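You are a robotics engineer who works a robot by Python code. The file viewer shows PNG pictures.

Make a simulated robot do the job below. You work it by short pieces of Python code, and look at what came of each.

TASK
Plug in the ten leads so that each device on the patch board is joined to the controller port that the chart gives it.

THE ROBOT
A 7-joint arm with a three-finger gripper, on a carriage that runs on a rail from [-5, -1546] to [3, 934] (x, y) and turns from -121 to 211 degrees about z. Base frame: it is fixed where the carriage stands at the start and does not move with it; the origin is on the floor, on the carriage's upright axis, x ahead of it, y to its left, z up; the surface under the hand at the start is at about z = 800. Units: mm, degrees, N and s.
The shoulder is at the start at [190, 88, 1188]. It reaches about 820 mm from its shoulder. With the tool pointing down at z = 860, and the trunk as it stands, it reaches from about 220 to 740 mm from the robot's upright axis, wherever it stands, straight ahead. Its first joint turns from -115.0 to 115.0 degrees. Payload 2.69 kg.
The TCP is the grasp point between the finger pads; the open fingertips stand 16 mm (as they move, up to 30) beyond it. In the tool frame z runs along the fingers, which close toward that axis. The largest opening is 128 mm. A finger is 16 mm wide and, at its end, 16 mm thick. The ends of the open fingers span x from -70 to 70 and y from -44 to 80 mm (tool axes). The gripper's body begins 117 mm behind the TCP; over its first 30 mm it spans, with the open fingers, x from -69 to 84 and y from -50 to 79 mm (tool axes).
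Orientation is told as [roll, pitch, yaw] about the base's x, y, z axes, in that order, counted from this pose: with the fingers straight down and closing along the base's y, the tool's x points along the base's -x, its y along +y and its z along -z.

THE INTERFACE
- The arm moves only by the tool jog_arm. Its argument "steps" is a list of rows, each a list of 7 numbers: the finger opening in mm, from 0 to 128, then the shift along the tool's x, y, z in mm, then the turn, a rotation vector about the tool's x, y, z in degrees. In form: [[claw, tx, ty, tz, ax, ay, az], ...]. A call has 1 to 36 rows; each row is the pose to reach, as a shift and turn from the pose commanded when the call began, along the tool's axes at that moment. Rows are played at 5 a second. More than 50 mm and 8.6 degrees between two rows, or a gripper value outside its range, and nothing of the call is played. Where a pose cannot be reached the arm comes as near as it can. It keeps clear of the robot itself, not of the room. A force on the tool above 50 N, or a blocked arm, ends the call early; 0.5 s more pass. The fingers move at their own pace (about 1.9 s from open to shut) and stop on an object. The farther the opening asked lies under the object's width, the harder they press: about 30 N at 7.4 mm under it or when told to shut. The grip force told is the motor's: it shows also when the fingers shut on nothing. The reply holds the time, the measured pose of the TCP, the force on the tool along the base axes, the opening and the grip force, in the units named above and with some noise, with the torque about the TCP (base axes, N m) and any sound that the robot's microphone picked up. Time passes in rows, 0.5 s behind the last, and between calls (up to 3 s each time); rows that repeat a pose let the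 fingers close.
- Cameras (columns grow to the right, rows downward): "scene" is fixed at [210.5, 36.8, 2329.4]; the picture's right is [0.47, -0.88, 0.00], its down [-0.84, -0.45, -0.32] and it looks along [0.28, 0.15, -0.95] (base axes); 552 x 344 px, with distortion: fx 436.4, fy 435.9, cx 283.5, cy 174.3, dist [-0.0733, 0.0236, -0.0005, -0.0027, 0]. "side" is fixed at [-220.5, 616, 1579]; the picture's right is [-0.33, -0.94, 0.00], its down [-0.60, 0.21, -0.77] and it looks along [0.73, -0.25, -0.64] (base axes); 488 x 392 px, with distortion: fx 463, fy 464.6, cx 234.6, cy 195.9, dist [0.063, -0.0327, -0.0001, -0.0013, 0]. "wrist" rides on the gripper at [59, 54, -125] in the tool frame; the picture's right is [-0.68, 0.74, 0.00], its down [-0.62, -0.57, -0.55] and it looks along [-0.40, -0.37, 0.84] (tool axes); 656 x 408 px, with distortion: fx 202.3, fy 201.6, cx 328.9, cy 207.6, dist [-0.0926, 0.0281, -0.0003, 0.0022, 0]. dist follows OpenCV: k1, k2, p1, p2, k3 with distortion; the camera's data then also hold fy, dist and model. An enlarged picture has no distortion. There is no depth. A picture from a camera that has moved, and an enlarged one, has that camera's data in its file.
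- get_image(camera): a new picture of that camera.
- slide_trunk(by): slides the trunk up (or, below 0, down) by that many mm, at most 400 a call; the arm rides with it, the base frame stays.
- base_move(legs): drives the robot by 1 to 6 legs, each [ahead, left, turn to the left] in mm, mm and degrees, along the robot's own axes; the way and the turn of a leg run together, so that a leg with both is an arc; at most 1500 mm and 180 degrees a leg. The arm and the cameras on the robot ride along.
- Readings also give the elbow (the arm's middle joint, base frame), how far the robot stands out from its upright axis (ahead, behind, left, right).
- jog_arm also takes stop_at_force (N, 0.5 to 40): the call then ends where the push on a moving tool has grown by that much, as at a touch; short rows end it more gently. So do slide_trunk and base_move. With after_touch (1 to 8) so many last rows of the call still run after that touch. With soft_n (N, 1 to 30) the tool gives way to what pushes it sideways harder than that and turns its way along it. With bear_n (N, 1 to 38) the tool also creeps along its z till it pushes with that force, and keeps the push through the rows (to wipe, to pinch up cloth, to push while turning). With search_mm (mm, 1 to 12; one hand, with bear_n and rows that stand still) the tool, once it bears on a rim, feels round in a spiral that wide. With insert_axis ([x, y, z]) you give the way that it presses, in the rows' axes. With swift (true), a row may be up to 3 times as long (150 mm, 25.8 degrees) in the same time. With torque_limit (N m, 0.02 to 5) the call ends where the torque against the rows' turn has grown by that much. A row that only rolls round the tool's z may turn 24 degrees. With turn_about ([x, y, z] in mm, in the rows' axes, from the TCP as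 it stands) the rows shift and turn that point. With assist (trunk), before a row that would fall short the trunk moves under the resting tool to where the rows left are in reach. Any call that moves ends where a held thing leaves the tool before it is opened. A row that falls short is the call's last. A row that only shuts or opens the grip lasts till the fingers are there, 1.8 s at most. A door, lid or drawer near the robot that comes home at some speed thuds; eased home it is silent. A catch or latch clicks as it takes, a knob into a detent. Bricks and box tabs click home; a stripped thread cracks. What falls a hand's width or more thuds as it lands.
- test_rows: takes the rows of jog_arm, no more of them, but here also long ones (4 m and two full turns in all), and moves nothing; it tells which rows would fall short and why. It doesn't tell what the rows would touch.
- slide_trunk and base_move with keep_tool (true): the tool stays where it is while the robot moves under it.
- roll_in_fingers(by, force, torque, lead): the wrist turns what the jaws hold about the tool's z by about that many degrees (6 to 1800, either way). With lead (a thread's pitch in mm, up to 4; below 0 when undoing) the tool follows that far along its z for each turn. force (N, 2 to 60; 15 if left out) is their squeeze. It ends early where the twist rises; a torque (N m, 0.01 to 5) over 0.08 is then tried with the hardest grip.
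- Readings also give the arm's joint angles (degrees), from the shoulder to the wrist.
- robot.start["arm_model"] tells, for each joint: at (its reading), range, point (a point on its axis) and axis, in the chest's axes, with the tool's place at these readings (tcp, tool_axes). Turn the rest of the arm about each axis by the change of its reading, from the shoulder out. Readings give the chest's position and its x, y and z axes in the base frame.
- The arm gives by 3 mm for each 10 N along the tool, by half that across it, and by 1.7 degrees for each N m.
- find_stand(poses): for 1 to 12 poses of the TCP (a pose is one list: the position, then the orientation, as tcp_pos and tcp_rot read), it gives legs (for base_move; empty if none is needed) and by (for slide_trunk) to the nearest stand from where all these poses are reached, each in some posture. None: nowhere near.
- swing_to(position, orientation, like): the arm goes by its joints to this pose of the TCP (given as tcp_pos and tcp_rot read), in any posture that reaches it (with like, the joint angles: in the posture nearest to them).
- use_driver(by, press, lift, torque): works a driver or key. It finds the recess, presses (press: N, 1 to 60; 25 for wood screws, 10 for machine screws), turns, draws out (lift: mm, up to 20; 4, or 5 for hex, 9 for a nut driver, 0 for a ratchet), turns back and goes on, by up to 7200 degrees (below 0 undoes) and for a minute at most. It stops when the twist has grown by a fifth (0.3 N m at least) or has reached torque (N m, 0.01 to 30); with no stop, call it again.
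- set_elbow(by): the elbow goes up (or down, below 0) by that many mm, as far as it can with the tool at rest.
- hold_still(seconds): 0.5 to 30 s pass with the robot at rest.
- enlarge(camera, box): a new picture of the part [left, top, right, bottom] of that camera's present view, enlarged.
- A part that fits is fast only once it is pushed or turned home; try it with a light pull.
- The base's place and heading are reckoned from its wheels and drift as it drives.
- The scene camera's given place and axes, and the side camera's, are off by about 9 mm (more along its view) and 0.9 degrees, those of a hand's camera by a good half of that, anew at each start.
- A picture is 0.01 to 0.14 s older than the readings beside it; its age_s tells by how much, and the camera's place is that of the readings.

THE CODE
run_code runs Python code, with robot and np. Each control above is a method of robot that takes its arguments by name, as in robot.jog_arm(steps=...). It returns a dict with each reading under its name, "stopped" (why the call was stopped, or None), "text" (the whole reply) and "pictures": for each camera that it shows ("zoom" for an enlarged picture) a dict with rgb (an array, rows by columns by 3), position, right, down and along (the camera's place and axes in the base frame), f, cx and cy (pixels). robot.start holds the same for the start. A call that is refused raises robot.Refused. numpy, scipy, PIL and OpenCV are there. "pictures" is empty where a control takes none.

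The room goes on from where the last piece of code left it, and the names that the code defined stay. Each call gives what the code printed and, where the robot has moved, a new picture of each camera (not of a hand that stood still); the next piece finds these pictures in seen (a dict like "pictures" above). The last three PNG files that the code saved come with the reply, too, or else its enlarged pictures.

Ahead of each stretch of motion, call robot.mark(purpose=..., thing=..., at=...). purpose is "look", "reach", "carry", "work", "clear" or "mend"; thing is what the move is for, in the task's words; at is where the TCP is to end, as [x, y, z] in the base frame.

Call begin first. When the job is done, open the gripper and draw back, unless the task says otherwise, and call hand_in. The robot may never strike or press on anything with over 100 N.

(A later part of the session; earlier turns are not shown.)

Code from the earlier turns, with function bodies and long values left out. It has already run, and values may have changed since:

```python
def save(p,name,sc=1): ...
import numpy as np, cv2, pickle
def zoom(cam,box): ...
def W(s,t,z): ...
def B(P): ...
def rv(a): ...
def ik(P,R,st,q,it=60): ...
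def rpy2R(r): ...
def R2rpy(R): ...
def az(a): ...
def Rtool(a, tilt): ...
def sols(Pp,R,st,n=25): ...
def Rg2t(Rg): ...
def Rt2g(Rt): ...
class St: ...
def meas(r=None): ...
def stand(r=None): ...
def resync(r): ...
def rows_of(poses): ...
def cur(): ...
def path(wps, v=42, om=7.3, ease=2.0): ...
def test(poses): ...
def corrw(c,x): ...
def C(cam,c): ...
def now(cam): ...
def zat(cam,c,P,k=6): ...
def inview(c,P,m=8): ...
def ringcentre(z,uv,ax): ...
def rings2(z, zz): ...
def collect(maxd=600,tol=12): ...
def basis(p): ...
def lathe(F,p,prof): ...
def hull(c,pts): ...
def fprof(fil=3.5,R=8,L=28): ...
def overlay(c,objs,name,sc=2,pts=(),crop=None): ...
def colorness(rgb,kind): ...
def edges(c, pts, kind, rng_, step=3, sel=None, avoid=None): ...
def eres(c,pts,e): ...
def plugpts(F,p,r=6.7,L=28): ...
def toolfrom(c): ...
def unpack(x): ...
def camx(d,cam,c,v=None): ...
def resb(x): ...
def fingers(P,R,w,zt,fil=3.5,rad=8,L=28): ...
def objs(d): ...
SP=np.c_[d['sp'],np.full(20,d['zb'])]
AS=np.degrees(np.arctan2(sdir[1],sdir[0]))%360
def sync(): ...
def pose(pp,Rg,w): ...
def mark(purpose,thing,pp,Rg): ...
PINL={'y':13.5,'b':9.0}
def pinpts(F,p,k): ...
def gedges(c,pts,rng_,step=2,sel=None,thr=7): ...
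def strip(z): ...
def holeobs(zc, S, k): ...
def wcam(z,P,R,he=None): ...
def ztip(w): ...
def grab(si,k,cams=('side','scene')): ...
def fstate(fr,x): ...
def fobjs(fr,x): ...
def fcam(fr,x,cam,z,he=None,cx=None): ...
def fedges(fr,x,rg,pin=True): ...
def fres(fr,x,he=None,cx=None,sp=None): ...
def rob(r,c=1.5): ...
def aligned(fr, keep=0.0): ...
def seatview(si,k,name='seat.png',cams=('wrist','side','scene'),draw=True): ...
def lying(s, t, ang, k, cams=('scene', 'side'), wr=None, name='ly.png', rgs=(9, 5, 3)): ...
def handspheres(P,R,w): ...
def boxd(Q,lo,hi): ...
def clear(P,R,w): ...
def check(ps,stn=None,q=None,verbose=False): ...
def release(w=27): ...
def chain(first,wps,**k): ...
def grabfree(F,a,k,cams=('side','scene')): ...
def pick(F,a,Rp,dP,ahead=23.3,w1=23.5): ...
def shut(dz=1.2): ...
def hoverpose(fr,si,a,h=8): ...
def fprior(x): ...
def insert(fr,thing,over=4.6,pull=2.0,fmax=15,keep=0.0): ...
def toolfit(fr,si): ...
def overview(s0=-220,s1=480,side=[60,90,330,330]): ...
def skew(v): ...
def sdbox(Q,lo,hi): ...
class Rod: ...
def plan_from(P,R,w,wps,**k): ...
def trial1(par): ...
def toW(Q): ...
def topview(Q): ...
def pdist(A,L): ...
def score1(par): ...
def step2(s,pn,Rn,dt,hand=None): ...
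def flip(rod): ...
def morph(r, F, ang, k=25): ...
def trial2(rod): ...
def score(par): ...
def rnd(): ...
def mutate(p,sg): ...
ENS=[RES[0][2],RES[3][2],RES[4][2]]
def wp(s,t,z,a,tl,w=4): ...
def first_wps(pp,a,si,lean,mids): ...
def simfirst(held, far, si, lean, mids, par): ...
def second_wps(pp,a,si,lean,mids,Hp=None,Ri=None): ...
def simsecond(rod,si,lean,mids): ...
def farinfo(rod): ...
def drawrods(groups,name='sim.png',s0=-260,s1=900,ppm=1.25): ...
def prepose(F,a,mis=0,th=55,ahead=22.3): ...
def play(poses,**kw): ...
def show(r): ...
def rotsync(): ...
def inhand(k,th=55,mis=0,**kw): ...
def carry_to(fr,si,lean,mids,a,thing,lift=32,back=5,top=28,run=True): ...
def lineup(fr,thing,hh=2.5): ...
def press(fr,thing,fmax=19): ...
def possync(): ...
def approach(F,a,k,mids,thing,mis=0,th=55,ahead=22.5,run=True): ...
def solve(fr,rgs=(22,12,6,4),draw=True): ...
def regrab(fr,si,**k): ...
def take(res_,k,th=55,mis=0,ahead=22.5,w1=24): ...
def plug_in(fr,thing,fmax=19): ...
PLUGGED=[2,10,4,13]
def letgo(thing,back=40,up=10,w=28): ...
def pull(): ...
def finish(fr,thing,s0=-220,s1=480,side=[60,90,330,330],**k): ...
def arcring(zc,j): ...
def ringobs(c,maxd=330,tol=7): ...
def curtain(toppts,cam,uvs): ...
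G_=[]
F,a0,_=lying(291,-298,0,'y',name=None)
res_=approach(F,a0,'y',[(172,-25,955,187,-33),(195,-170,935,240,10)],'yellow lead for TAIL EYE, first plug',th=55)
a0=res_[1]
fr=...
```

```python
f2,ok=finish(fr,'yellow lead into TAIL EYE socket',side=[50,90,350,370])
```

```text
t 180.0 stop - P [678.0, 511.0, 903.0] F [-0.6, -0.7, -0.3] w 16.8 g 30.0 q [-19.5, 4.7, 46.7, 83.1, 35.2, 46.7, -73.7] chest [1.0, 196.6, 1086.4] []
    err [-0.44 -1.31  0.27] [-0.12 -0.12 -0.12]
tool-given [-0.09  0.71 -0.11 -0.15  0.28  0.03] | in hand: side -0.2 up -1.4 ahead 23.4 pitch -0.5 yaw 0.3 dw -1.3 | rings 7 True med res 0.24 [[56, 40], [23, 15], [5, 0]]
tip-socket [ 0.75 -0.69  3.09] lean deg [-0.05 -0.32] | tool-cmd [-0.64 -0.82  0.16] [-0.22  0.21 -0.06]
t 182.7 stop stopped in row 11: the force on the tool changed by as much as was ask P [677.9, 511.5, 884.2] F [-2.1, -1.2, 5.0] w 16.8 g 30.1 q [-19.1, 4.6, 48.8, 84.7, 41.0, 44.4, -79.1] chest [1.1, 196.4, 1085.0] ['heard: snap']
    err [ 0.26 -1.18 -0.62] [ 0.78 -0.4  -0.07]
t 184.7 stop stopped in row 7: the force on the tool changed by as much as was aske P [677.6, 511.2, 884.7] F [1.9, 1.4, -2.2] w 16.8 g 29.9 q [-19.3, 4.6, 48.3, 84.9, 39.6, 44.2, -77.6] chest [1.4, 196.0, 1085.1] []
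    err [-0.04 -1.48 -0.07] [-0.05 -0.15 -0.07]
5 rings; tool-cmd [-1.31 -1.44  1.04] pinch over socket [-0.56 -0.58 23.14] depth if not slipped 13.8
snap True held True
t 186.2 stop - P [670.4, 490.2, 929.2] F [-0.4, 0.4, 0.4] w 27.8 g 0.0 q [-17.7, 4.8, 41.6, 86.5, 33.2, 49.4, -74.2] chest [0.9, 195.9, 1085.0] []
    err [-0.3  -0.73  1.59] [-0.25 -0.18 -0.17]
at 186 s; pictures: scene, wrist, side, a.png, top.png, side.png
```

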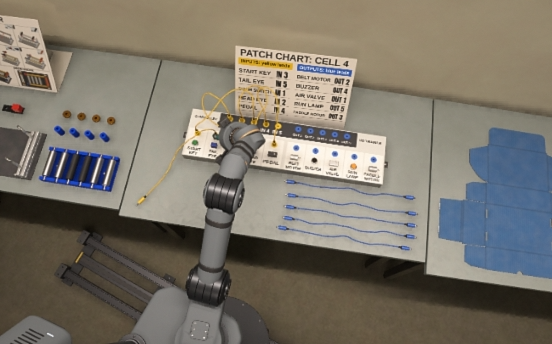

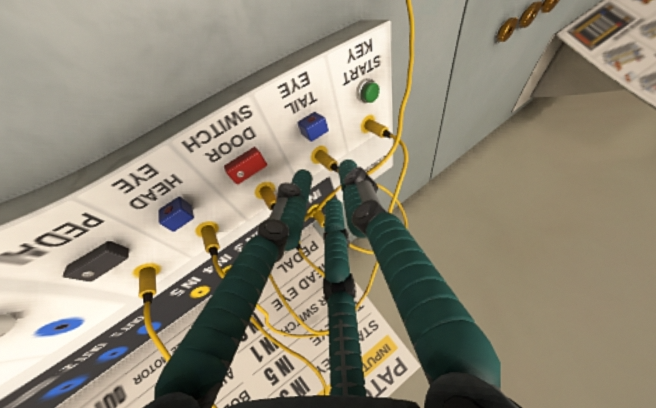

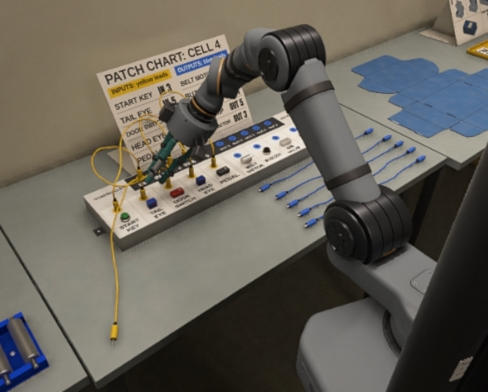

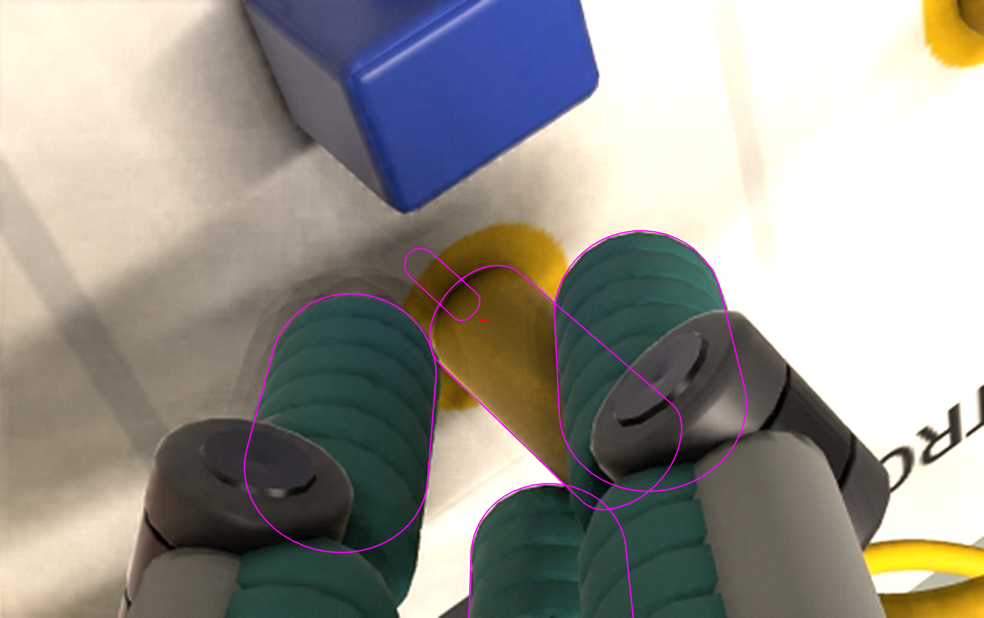

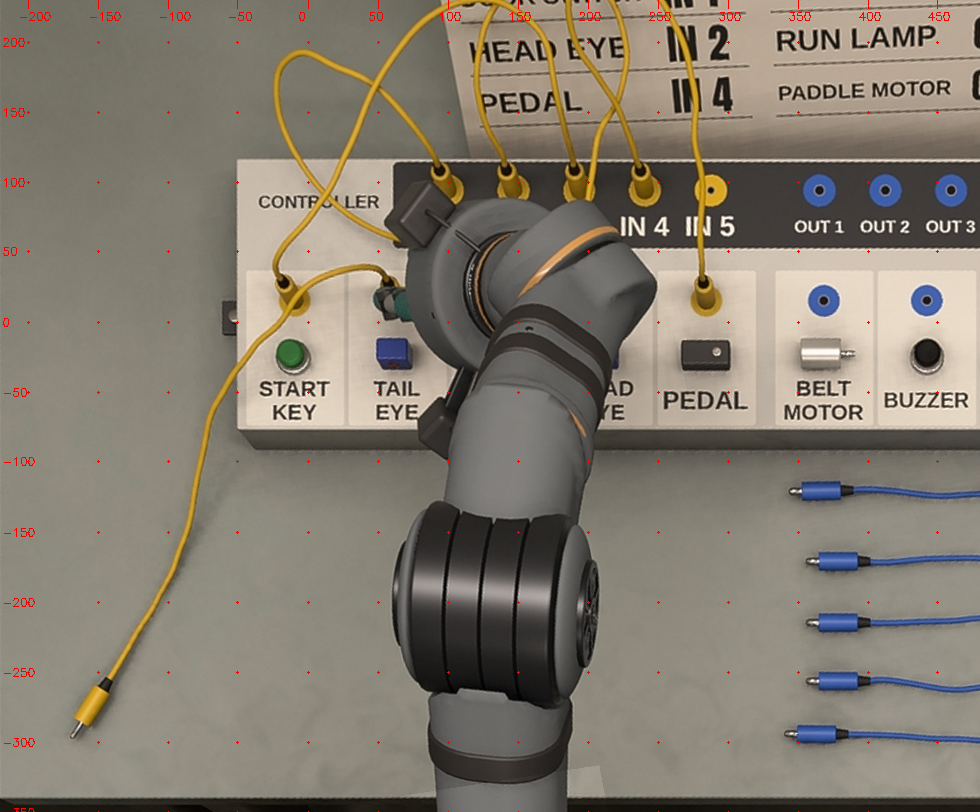

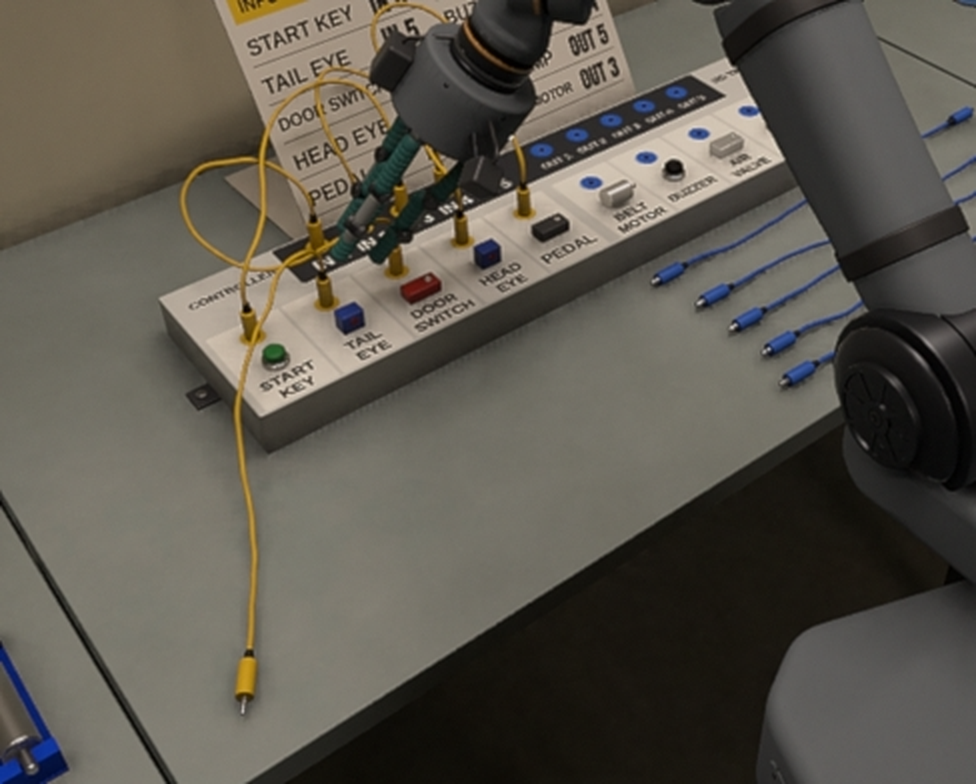

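```python
F,a0,_=lying(-162,-285,-123,'y',name=None)
res_=approach(F,a0,'y',[(70,-80,960,232,-18),(-70,-200,930,190,20)],'yellow lead for TAIL EYE, second plug',th=49,mis=-3)
```

```text
plug front [-162.63 -285.29  805.85] heading -123.1 az 166.1 pitch -2.0 [64, 106]
20 rows; ik err 0.1 q end [-47.  14.  74.  47.  -3. 115.  33.] min [-47.   3.  26.  41. -30.  48. -71.] max [-19.  14.  74.  92.  32. 125.  34.] max step 15.0 {'table': (22, 19), 'board': (50, 0), 'dev': (34, 0), 'chart': (132, 0), 'plugs': (39, 0)}
   grasp ik 0.0 [-50.  16.  75.  50.   0. 110.  33.] {'table': 2, 'board': 41, 'dev': 58, 'chart': 939, 'plugs': 95}
t 190.7 stop - P [387.4, 644.3, 853.8] F [-0.7, 0.1, 0.6] w 27.8 g 0.1 q [-45.1, 11.6, 73.3, 49.4, -2.2, 114.0, 33.2] chest [1.1, 195.7, 1085.0] []
    err [ 0.64 -3.63  0.15] [-0.29  0.26 -0.04]
plug [-162.6  -285.63  806.58] moved [-0.31 -0.14  0.73] az 166.4 pitch -0.6 tool-cmd [ 0.39 -3.46  0.16] [-0.24  0.24 -0.05] [56, 70, 37] [112, 86, 36]
at 191 s; pictures: scene, wrist, side, free.png
```

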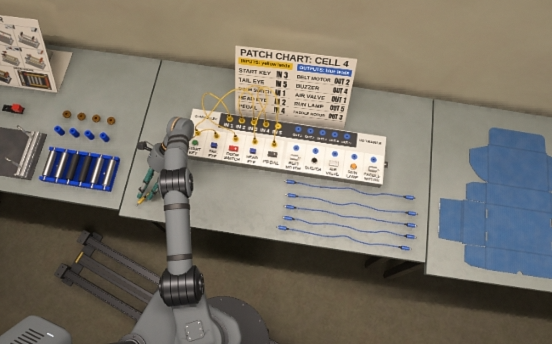

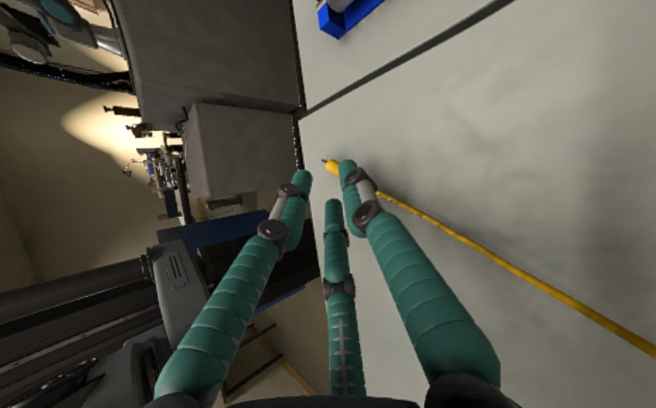

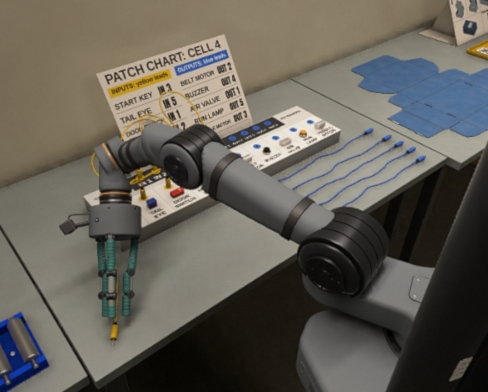

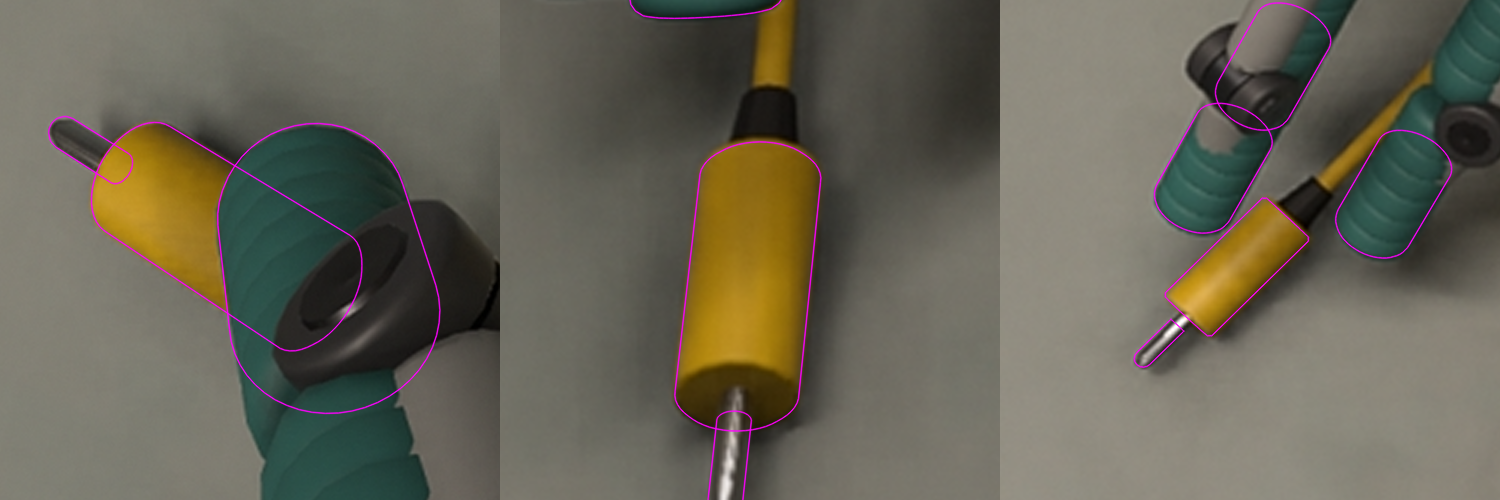

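```python
a0=res_[1]; fr=take(res_,'y',th=49,mis=-3,ahead=23.8)
mids=[(-30,-215,935,166,10),(170,-150,955,170,-32),(243,-40,932,173,-41),(266,35,913,174,-41)]
if fr: fr=carry_to(fr,14,174,mids,a0,'yellow lead to IN 5',top=10,lift=36,back=6)
save(zoom('side',[60,70,300,260]),'side.png',2)
```

```text
t 193.1 stop stopped in row 9: the force on the tool changed by as much as was aske P [372.9, 652.6, 832.8] F [0.6, -1.2, 1.7] w 24.3 g 0.2 q [-47.3, 12.9, 74.8, 51.4, 0.8, 109.2, 34.2] chest [1.0, 196.6, 1084.4] []
touch at pinch z 809.0, plug axis 806.6
t 194.0 stop - P [373.2, 652.2, 831.9] F [-0.6, -0.6, 0.0] w 16.9 g 29.8 q [-47.3, 12.9, 74.9, 51.4, 0.8, 109.0, 34.2] chest [1.1, 196.7, 1084.4] []
    err [-1.55  0.64  0.16] [-0.34  0.14 -0.01]
tool-given [ 0.93 -0.12  0.01  0.05 -0.06 -0.03] | in hand: side -0.1 up -1.1 ahead 23.8 pitch 4.6 yaw 5.4 dw -1.5 | rings 0 False med res 0.26 [[60, 27], [32, 0], [17, 0]]
21 rows; ik err 0.1 q end [-33.  24.  49.  83. -34.  12.  73.] min [-73.  13.  15.  53. -56.  12.  34.] max [-31.  67.  73. 117.   1. 109.  90.] max step 15.0 {'table': (14, 0), 'board': (30, 20), 'dev': (47, 16), 'chart': (51, 20), 'plugs': (25, 20)}
   seated: {'table': 49, 'board': 4, 'dev': 43, 'chart': 37, 'plugs': 13}
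t 198.7 stop - P [803.0, 358.4, 905.3] F [0.2, 0.4, 0.6] w 16.9 g 29.7 q [-35.0, 25.9, 49.1, 81.7, -33.1, 12.7, 70.8] chest [1.2, 196.6, 1084.9] []
    err [-0.67  3.99 -1.19] [-0.23 -0.02  0.18]
tool-given [-1.51  2.25  0.22  0.1   0.07  0.04] | in hand: side 0.2 up -1.5 ahead 23.7 pitch 5.8 yaw 4.5 dw -2.0 | rings 5 False med res 0.24 [[51, 23], [8, 5], [8, 0]]
tip-socket [-2.01  5.92  7.98] lean deg [-1.11  0.9 ] | tool-cmd [-1.72  5.56 -0.6 ] [-0.11  0.03  0.24]
at 199 s; pictures: scene, wrist, side, fit.png, side.png
```

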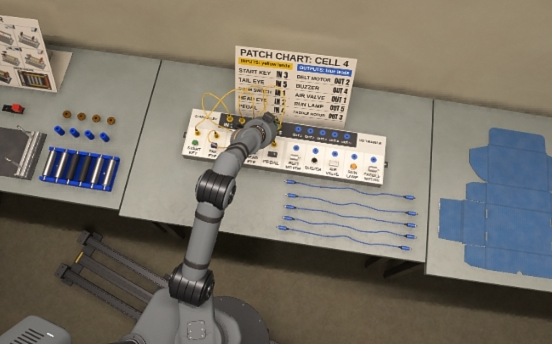

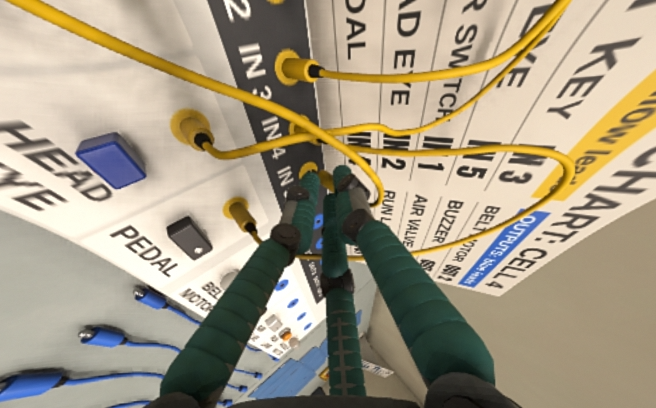

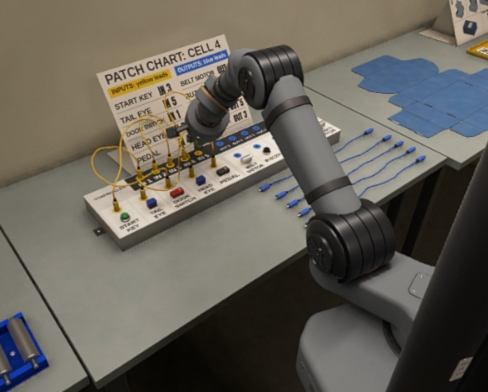

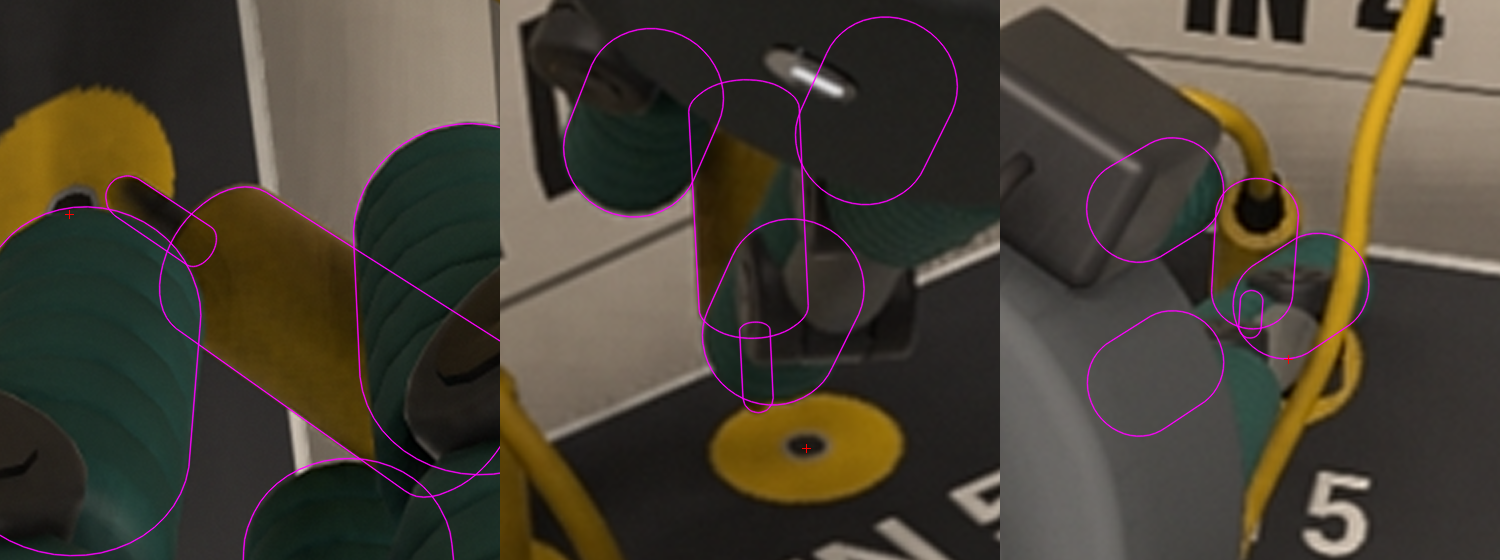

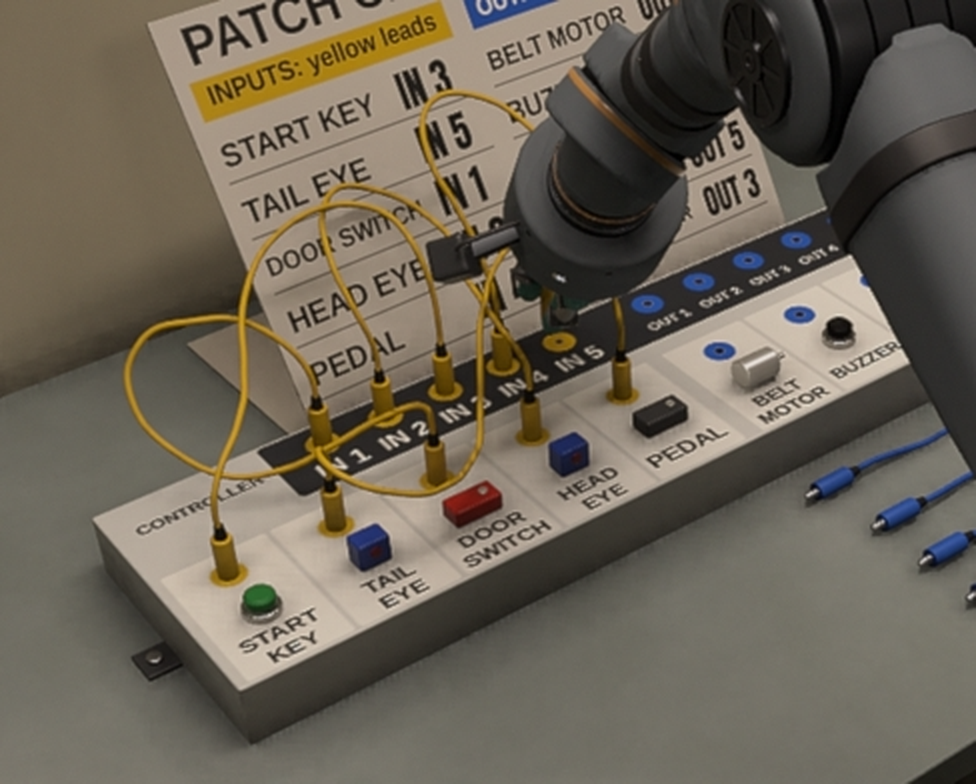

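```python
f2,ok=finish(fr,'yellow lead into IN 5',s0=100,s1=900,side=[150,60,450,290])
```

```text
t 199.6 stop - P [803.9, 352.4, 900.1] F [0.4, 0.5, -0.7] w 16.9 g 29.9 q [-38.4, 31.0, 50.3, 81.6, -36.1, 10.4, 73.3] chest [1.2, 196.6, 1084.9] []
    err [-0.77  3.09 -0.42] [-0.06  0.12  0.28]
tool-given [-1.41  1.95  0.33  0.05  0.28  0.05] | in hand: side 0.2 up -1.5 ahead 23.8 pitch 6.3 yaw 4.1 dw -2.1 | rings 5 True med res 0.31 [[50, 24], [8, 1], [5, 0]]
tip-socket [-1.12 -1.51  2.68] lean deg [-0.82  0.59] | tool-cmd [-2.2   3.6  -0.19] [0.06 0.43 0.3 ]
not lined up
snap False held False
at 200 s; pictures: scene, wrist, side, fit.png
```

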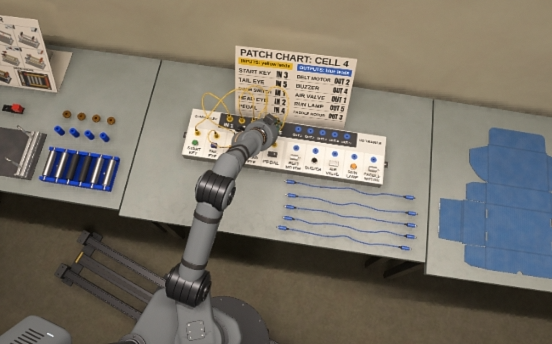

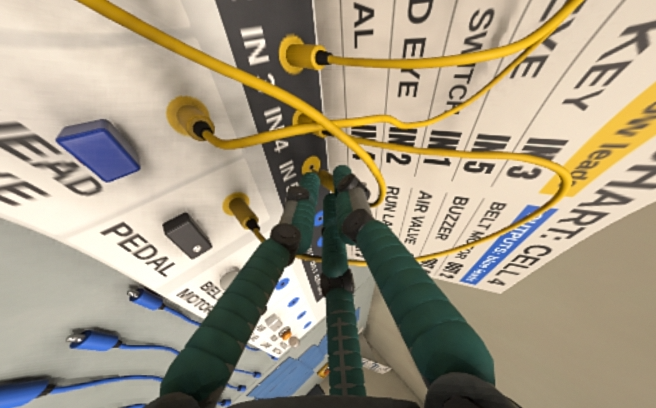

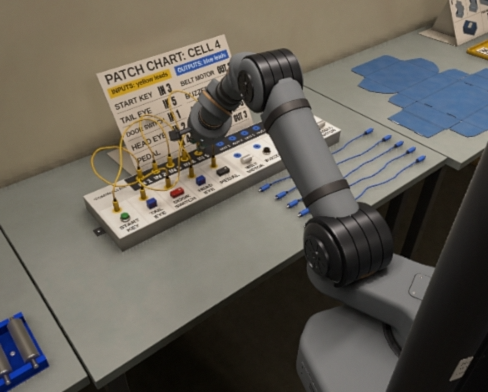

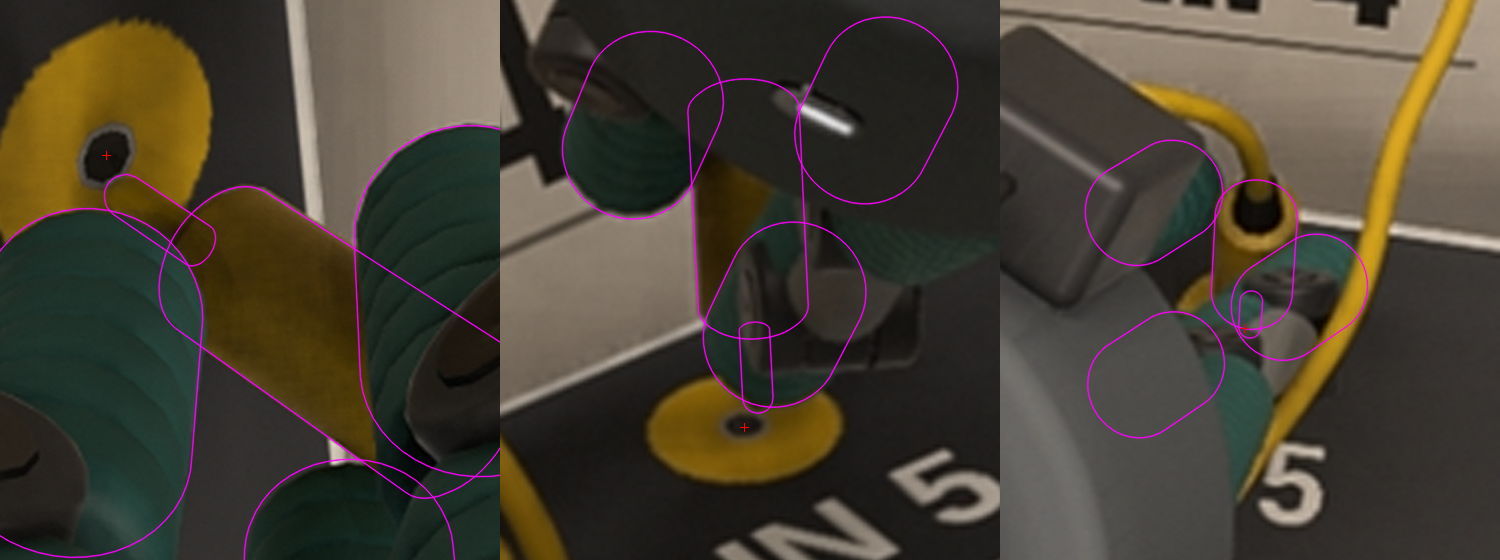

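```python
def plug_in(fr,thing,fmax=19):
    P,R,F,p,_,_=fstate(fr,fr['x']); off=(F+p*PINL[fr['k']]-SP[fr['si']])
    f2=lineup(fr,thing,hh=min(2.8,off[2]-.3)) if np.hypot(*off[:2])>0.9 else fr
    P,R,F,p,_,_=fstate(f2,f2['x']); off=(F+p*PINL[fr['k']]-SP[fr['si']])
    if np.hypot(*off[:2])>2.0 or off[2]<0.8: print('not lined up'); return f2,False
    ok=press(f2,thing,fmax)
    if ok: pull()
    toolfit(f2,f2['si']); return f2,ok
f2,ok=finish(f2,'yellow lead into IN 5',s0=100,s1=900,side=[150,60,450,290])
```

```text
t 200.4 stop - P [804.9, 353.2, 900.5] F [-0.4, 0.3, -0.1] w 16.9 g 29.3 q [-43.3, 36.5, 51.6, 79.3, -39.6, 10.8, 75.8] chest [1.2, 196.6, 1084.9] []
    err [-0.14  1.84  0.66] [-0.4   0.03 -0.12]
tool-given [-1.59  1.96  0.21  0.02  0.2   0.02] | in hand: side 0.4 up -1.6 ahead 23.8 pitch 5.9 yaw 4.2 dw -2.1 | rings 6 True med res 0.28 [[36, 22], [6, 0], [6, 0]]
tip-socket [ 1.25 -1.09  3.54] lean deg [ 0.56 -0.44] | tool-cmd [-1.48  3.22  0.94] [-0.24  0.2  -0.12]
t 203.3 stop stopped in row 12: the force on the tool changed by as much as was ask P [804.3, 353.0, 882.5] F [-2.7, -0.2, 3.7] w 16.9 g 30.4 q [-45.6, 39.8, 54.6, 78.2, -39.9, 8.1, 76.9] chest [0.5, 196.3, 1084.2] ['heard: snap']
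    err [-0.    0.95 -0.29] [-0.2  -0.61  0.1 ]
t 205.4 stop stopped in row 7: the force on the tool changed by as much as was aske P [803.8, 352.8, 883.0] F [1.5, -0.2, -2.2] w 16.9 g 29.7 q [-42.3, 35.8, 53.3, 79.8, -38.0, 8.8, 75.3] chest [2.2, 196.6, 1084.8] []
    err [-0.5   0.75 -0.03] [0.02 0.32 0.28]
4 rings; tool-cmd [-2.09  2.36  0.56] pinch over socket [-0.62 -0.54 23.36] depth if not slipped 14.0
snap True held True
t 206.8 stop - P [776.2, 353.5, 924.0] F [-0.4, 1.2, -0.4] w 27.9 g 0.1 q [-45.5, 39.0, 44.7, 87.2, -37.7, 10.1, 74.3] chest [1.8, 196.3, 1084.7] []
    err [-1.69  1.18  0.93] [-0.34 -0.04 -0.22]
at 208 s; pictures: scene, wrist, side, a.png, top.png, side.png
```

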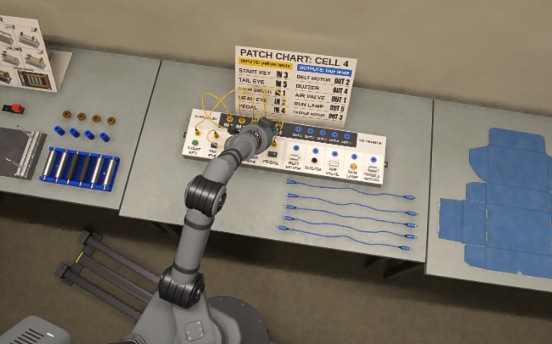

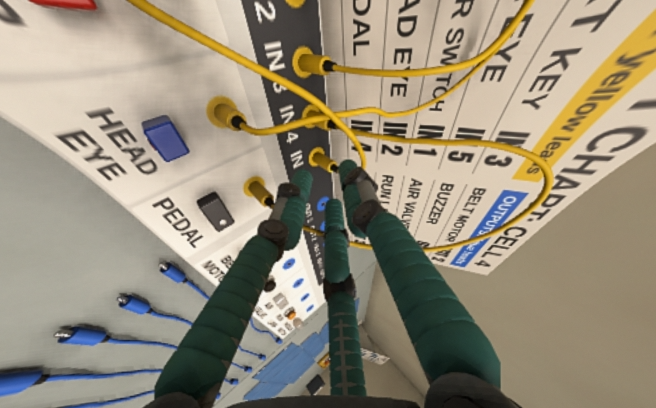

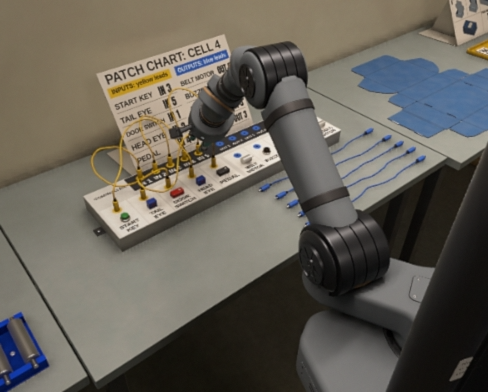

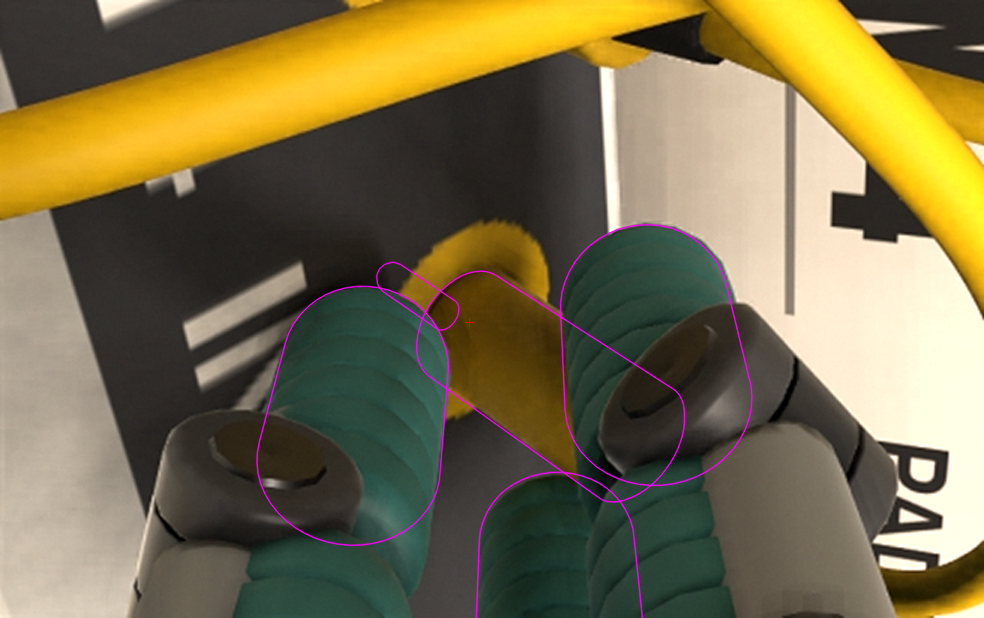

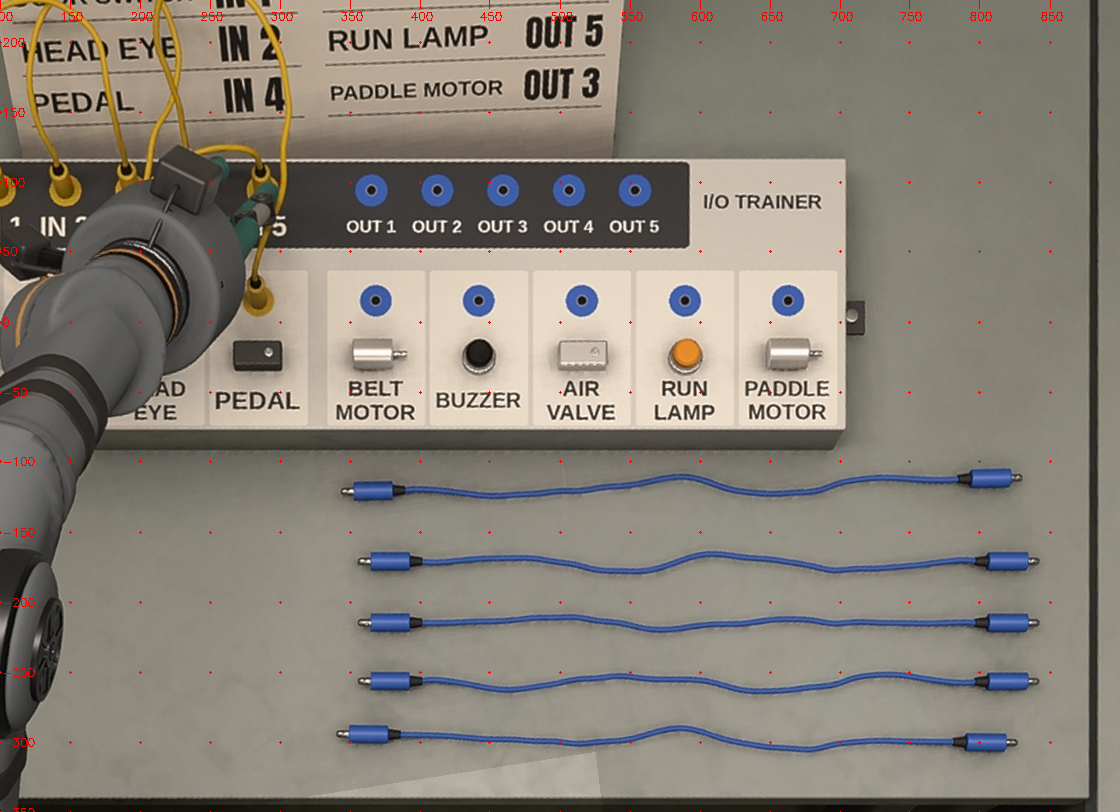

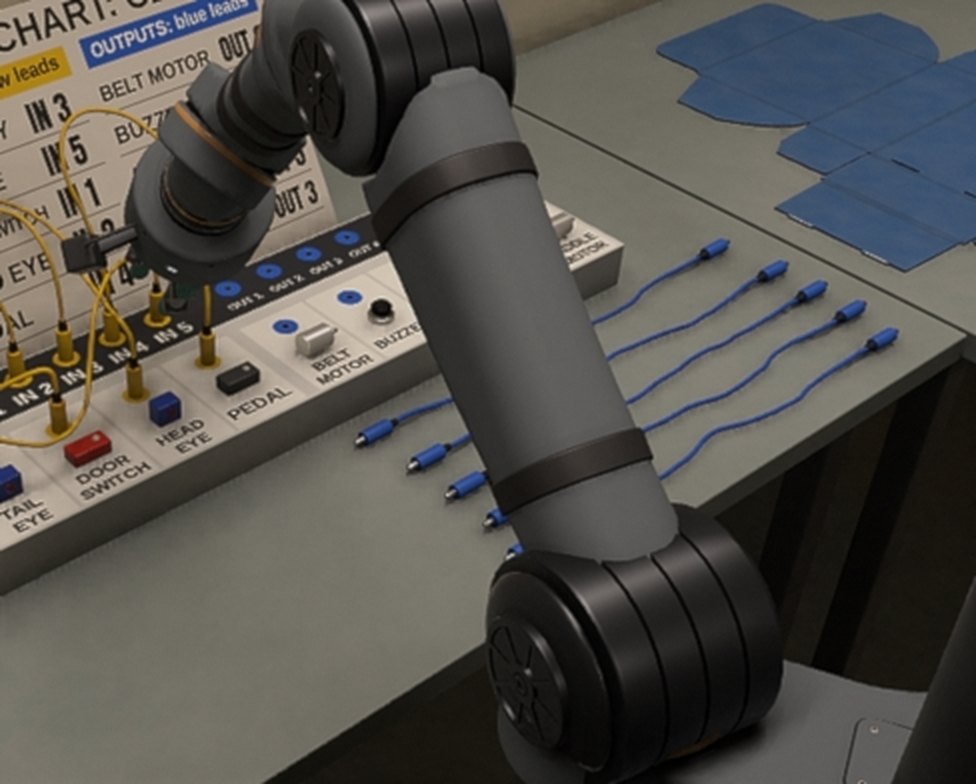

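```python
BL={1:((389,-120),(784,-111)),2:((401,-170),(796,-170)),3:((401,-214),(796,-214)),4:((401,-256),(796,-256)),5:((386,-294),(781,-299))}
def simfirst(held,far,si,lean,mids,par,th=52):
    rod=Rod([*held,807.3],[*far,807.3],par).rest(6); rod.plugs=[b[:2] for b in B(SP[[j for j in PLUGGED if j in(4,14) or j%10>=5]])]
    d_=np.array(held,float)-far; a=(AS+np.degrees(np.arctan2(d_[1],d_[0])))%360; pp=W(*held,807.9)+12*az(a); P0,R0,_=pose(pp,Rtool(a,th),4); Ri=Rtool(lean,th-90)
    ps=plan_from(P0,R0,4,[(pp+[0,0,32]-5*az(a),Rtool(a,th-3),4)]+[wp(*m) for m in mids]+[(SP[si]+[0,0,66],Ri,4),(SP[si]+[0,0,41],Ri,4)])+[pose(SP[si]+[0,0,z],Ri,4) for z in(35,30,24)]
    rod.ps=ps; return rod.carry(ps,P0,R0).rest(15)
def farinfo(rod):
    F_,z_=rod.far(); ang=np.degrees(np.arctan2(z_[1],z_[0])); a=AS+ang; wr=W(*F_[:2],808)-24*az(a)-230*az(a)
    return '(%.0f,%.0f,%.0f) %.0f° wx %.0f'%(*F_,ang,wr[0])
def tryit(L,s0=150,s1=920):
    G_=[]
    for nm,b,first,si,lean,m in L:
        hd,fa=BL[b] if first=='in' else BL[b][::-1]
        A=[simfirst(hd,fa,si,lean,m,p) for p in ENS]; G_.append(A); print(nm,[farinfo(r) for r in A])
    drawrods(G_,s0=s0,s1=s1,ppm=1.3); return G_
G_=tryit([('B2 RUN direct',2,'in',8,148,[(470,-200,920,128,20),(560,-130,950,142,-20)]),
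 ('B2 RUN front',2,'in',8,148,[(430,-260,900,126,30),(510,-300,960,135,8),(560,-150,955,142,-20)]),
 ('B3 RUN front',3,'in',8,148,[(420,-290,900,126,30),(490,-320,960,135,8),(555,-150,955,142,-20)]),
 ('B3 AIR front',3,'in',7,148,[(330,-270,890,126,30),(370,-330,970,135,8),(475,-150,960,142,-20)]),
 ('B2 AIR front',2,'in',7,148,[(360,-250,900,126,30),(410,-330,980,135,8),(475,-150,960,142,-20)]),
 ('B1 PADDLE',1,'out',9,148,[(780,-240,920,262,30),(720,-330,1000,215,5),(660,-150,965,165,-22)])])
```

```text
B2 RUN direct ['(841,-184,807) -72° wx 965', '(844,-191,809) -12° wx 727', '(855,-184,809) -11° wx 732']
B2 RUN front ['(822,-182,808) -78° wx 976', '(817,-195,809) -70° wx 943', '(836,-193,809) -15° wx 737']
B3 RUN front ['(818,-228,807) -77° wx 929', '(807,-233,809) -80° wx 927', '(824,-231,809) -35° wx 784']
B3 AIR front ['(722,-234,807) -81° wx 902', '(721,-238,809) -51° wx 807', '(733,-248,809) -42° wx 768']
B2 AIR front ['(749,-194,807) -39° wx 808', '(751,-194,809) -26° wx 753', '(762,-203,809) -18° wx 714']
B1 PADDLE ['(439,-161,807) -152° wx 838', '(431,-141,807) -178° wx 760', '(427,-118,807) 174° wx 748']
at 208 s; pictures: sim.png
```

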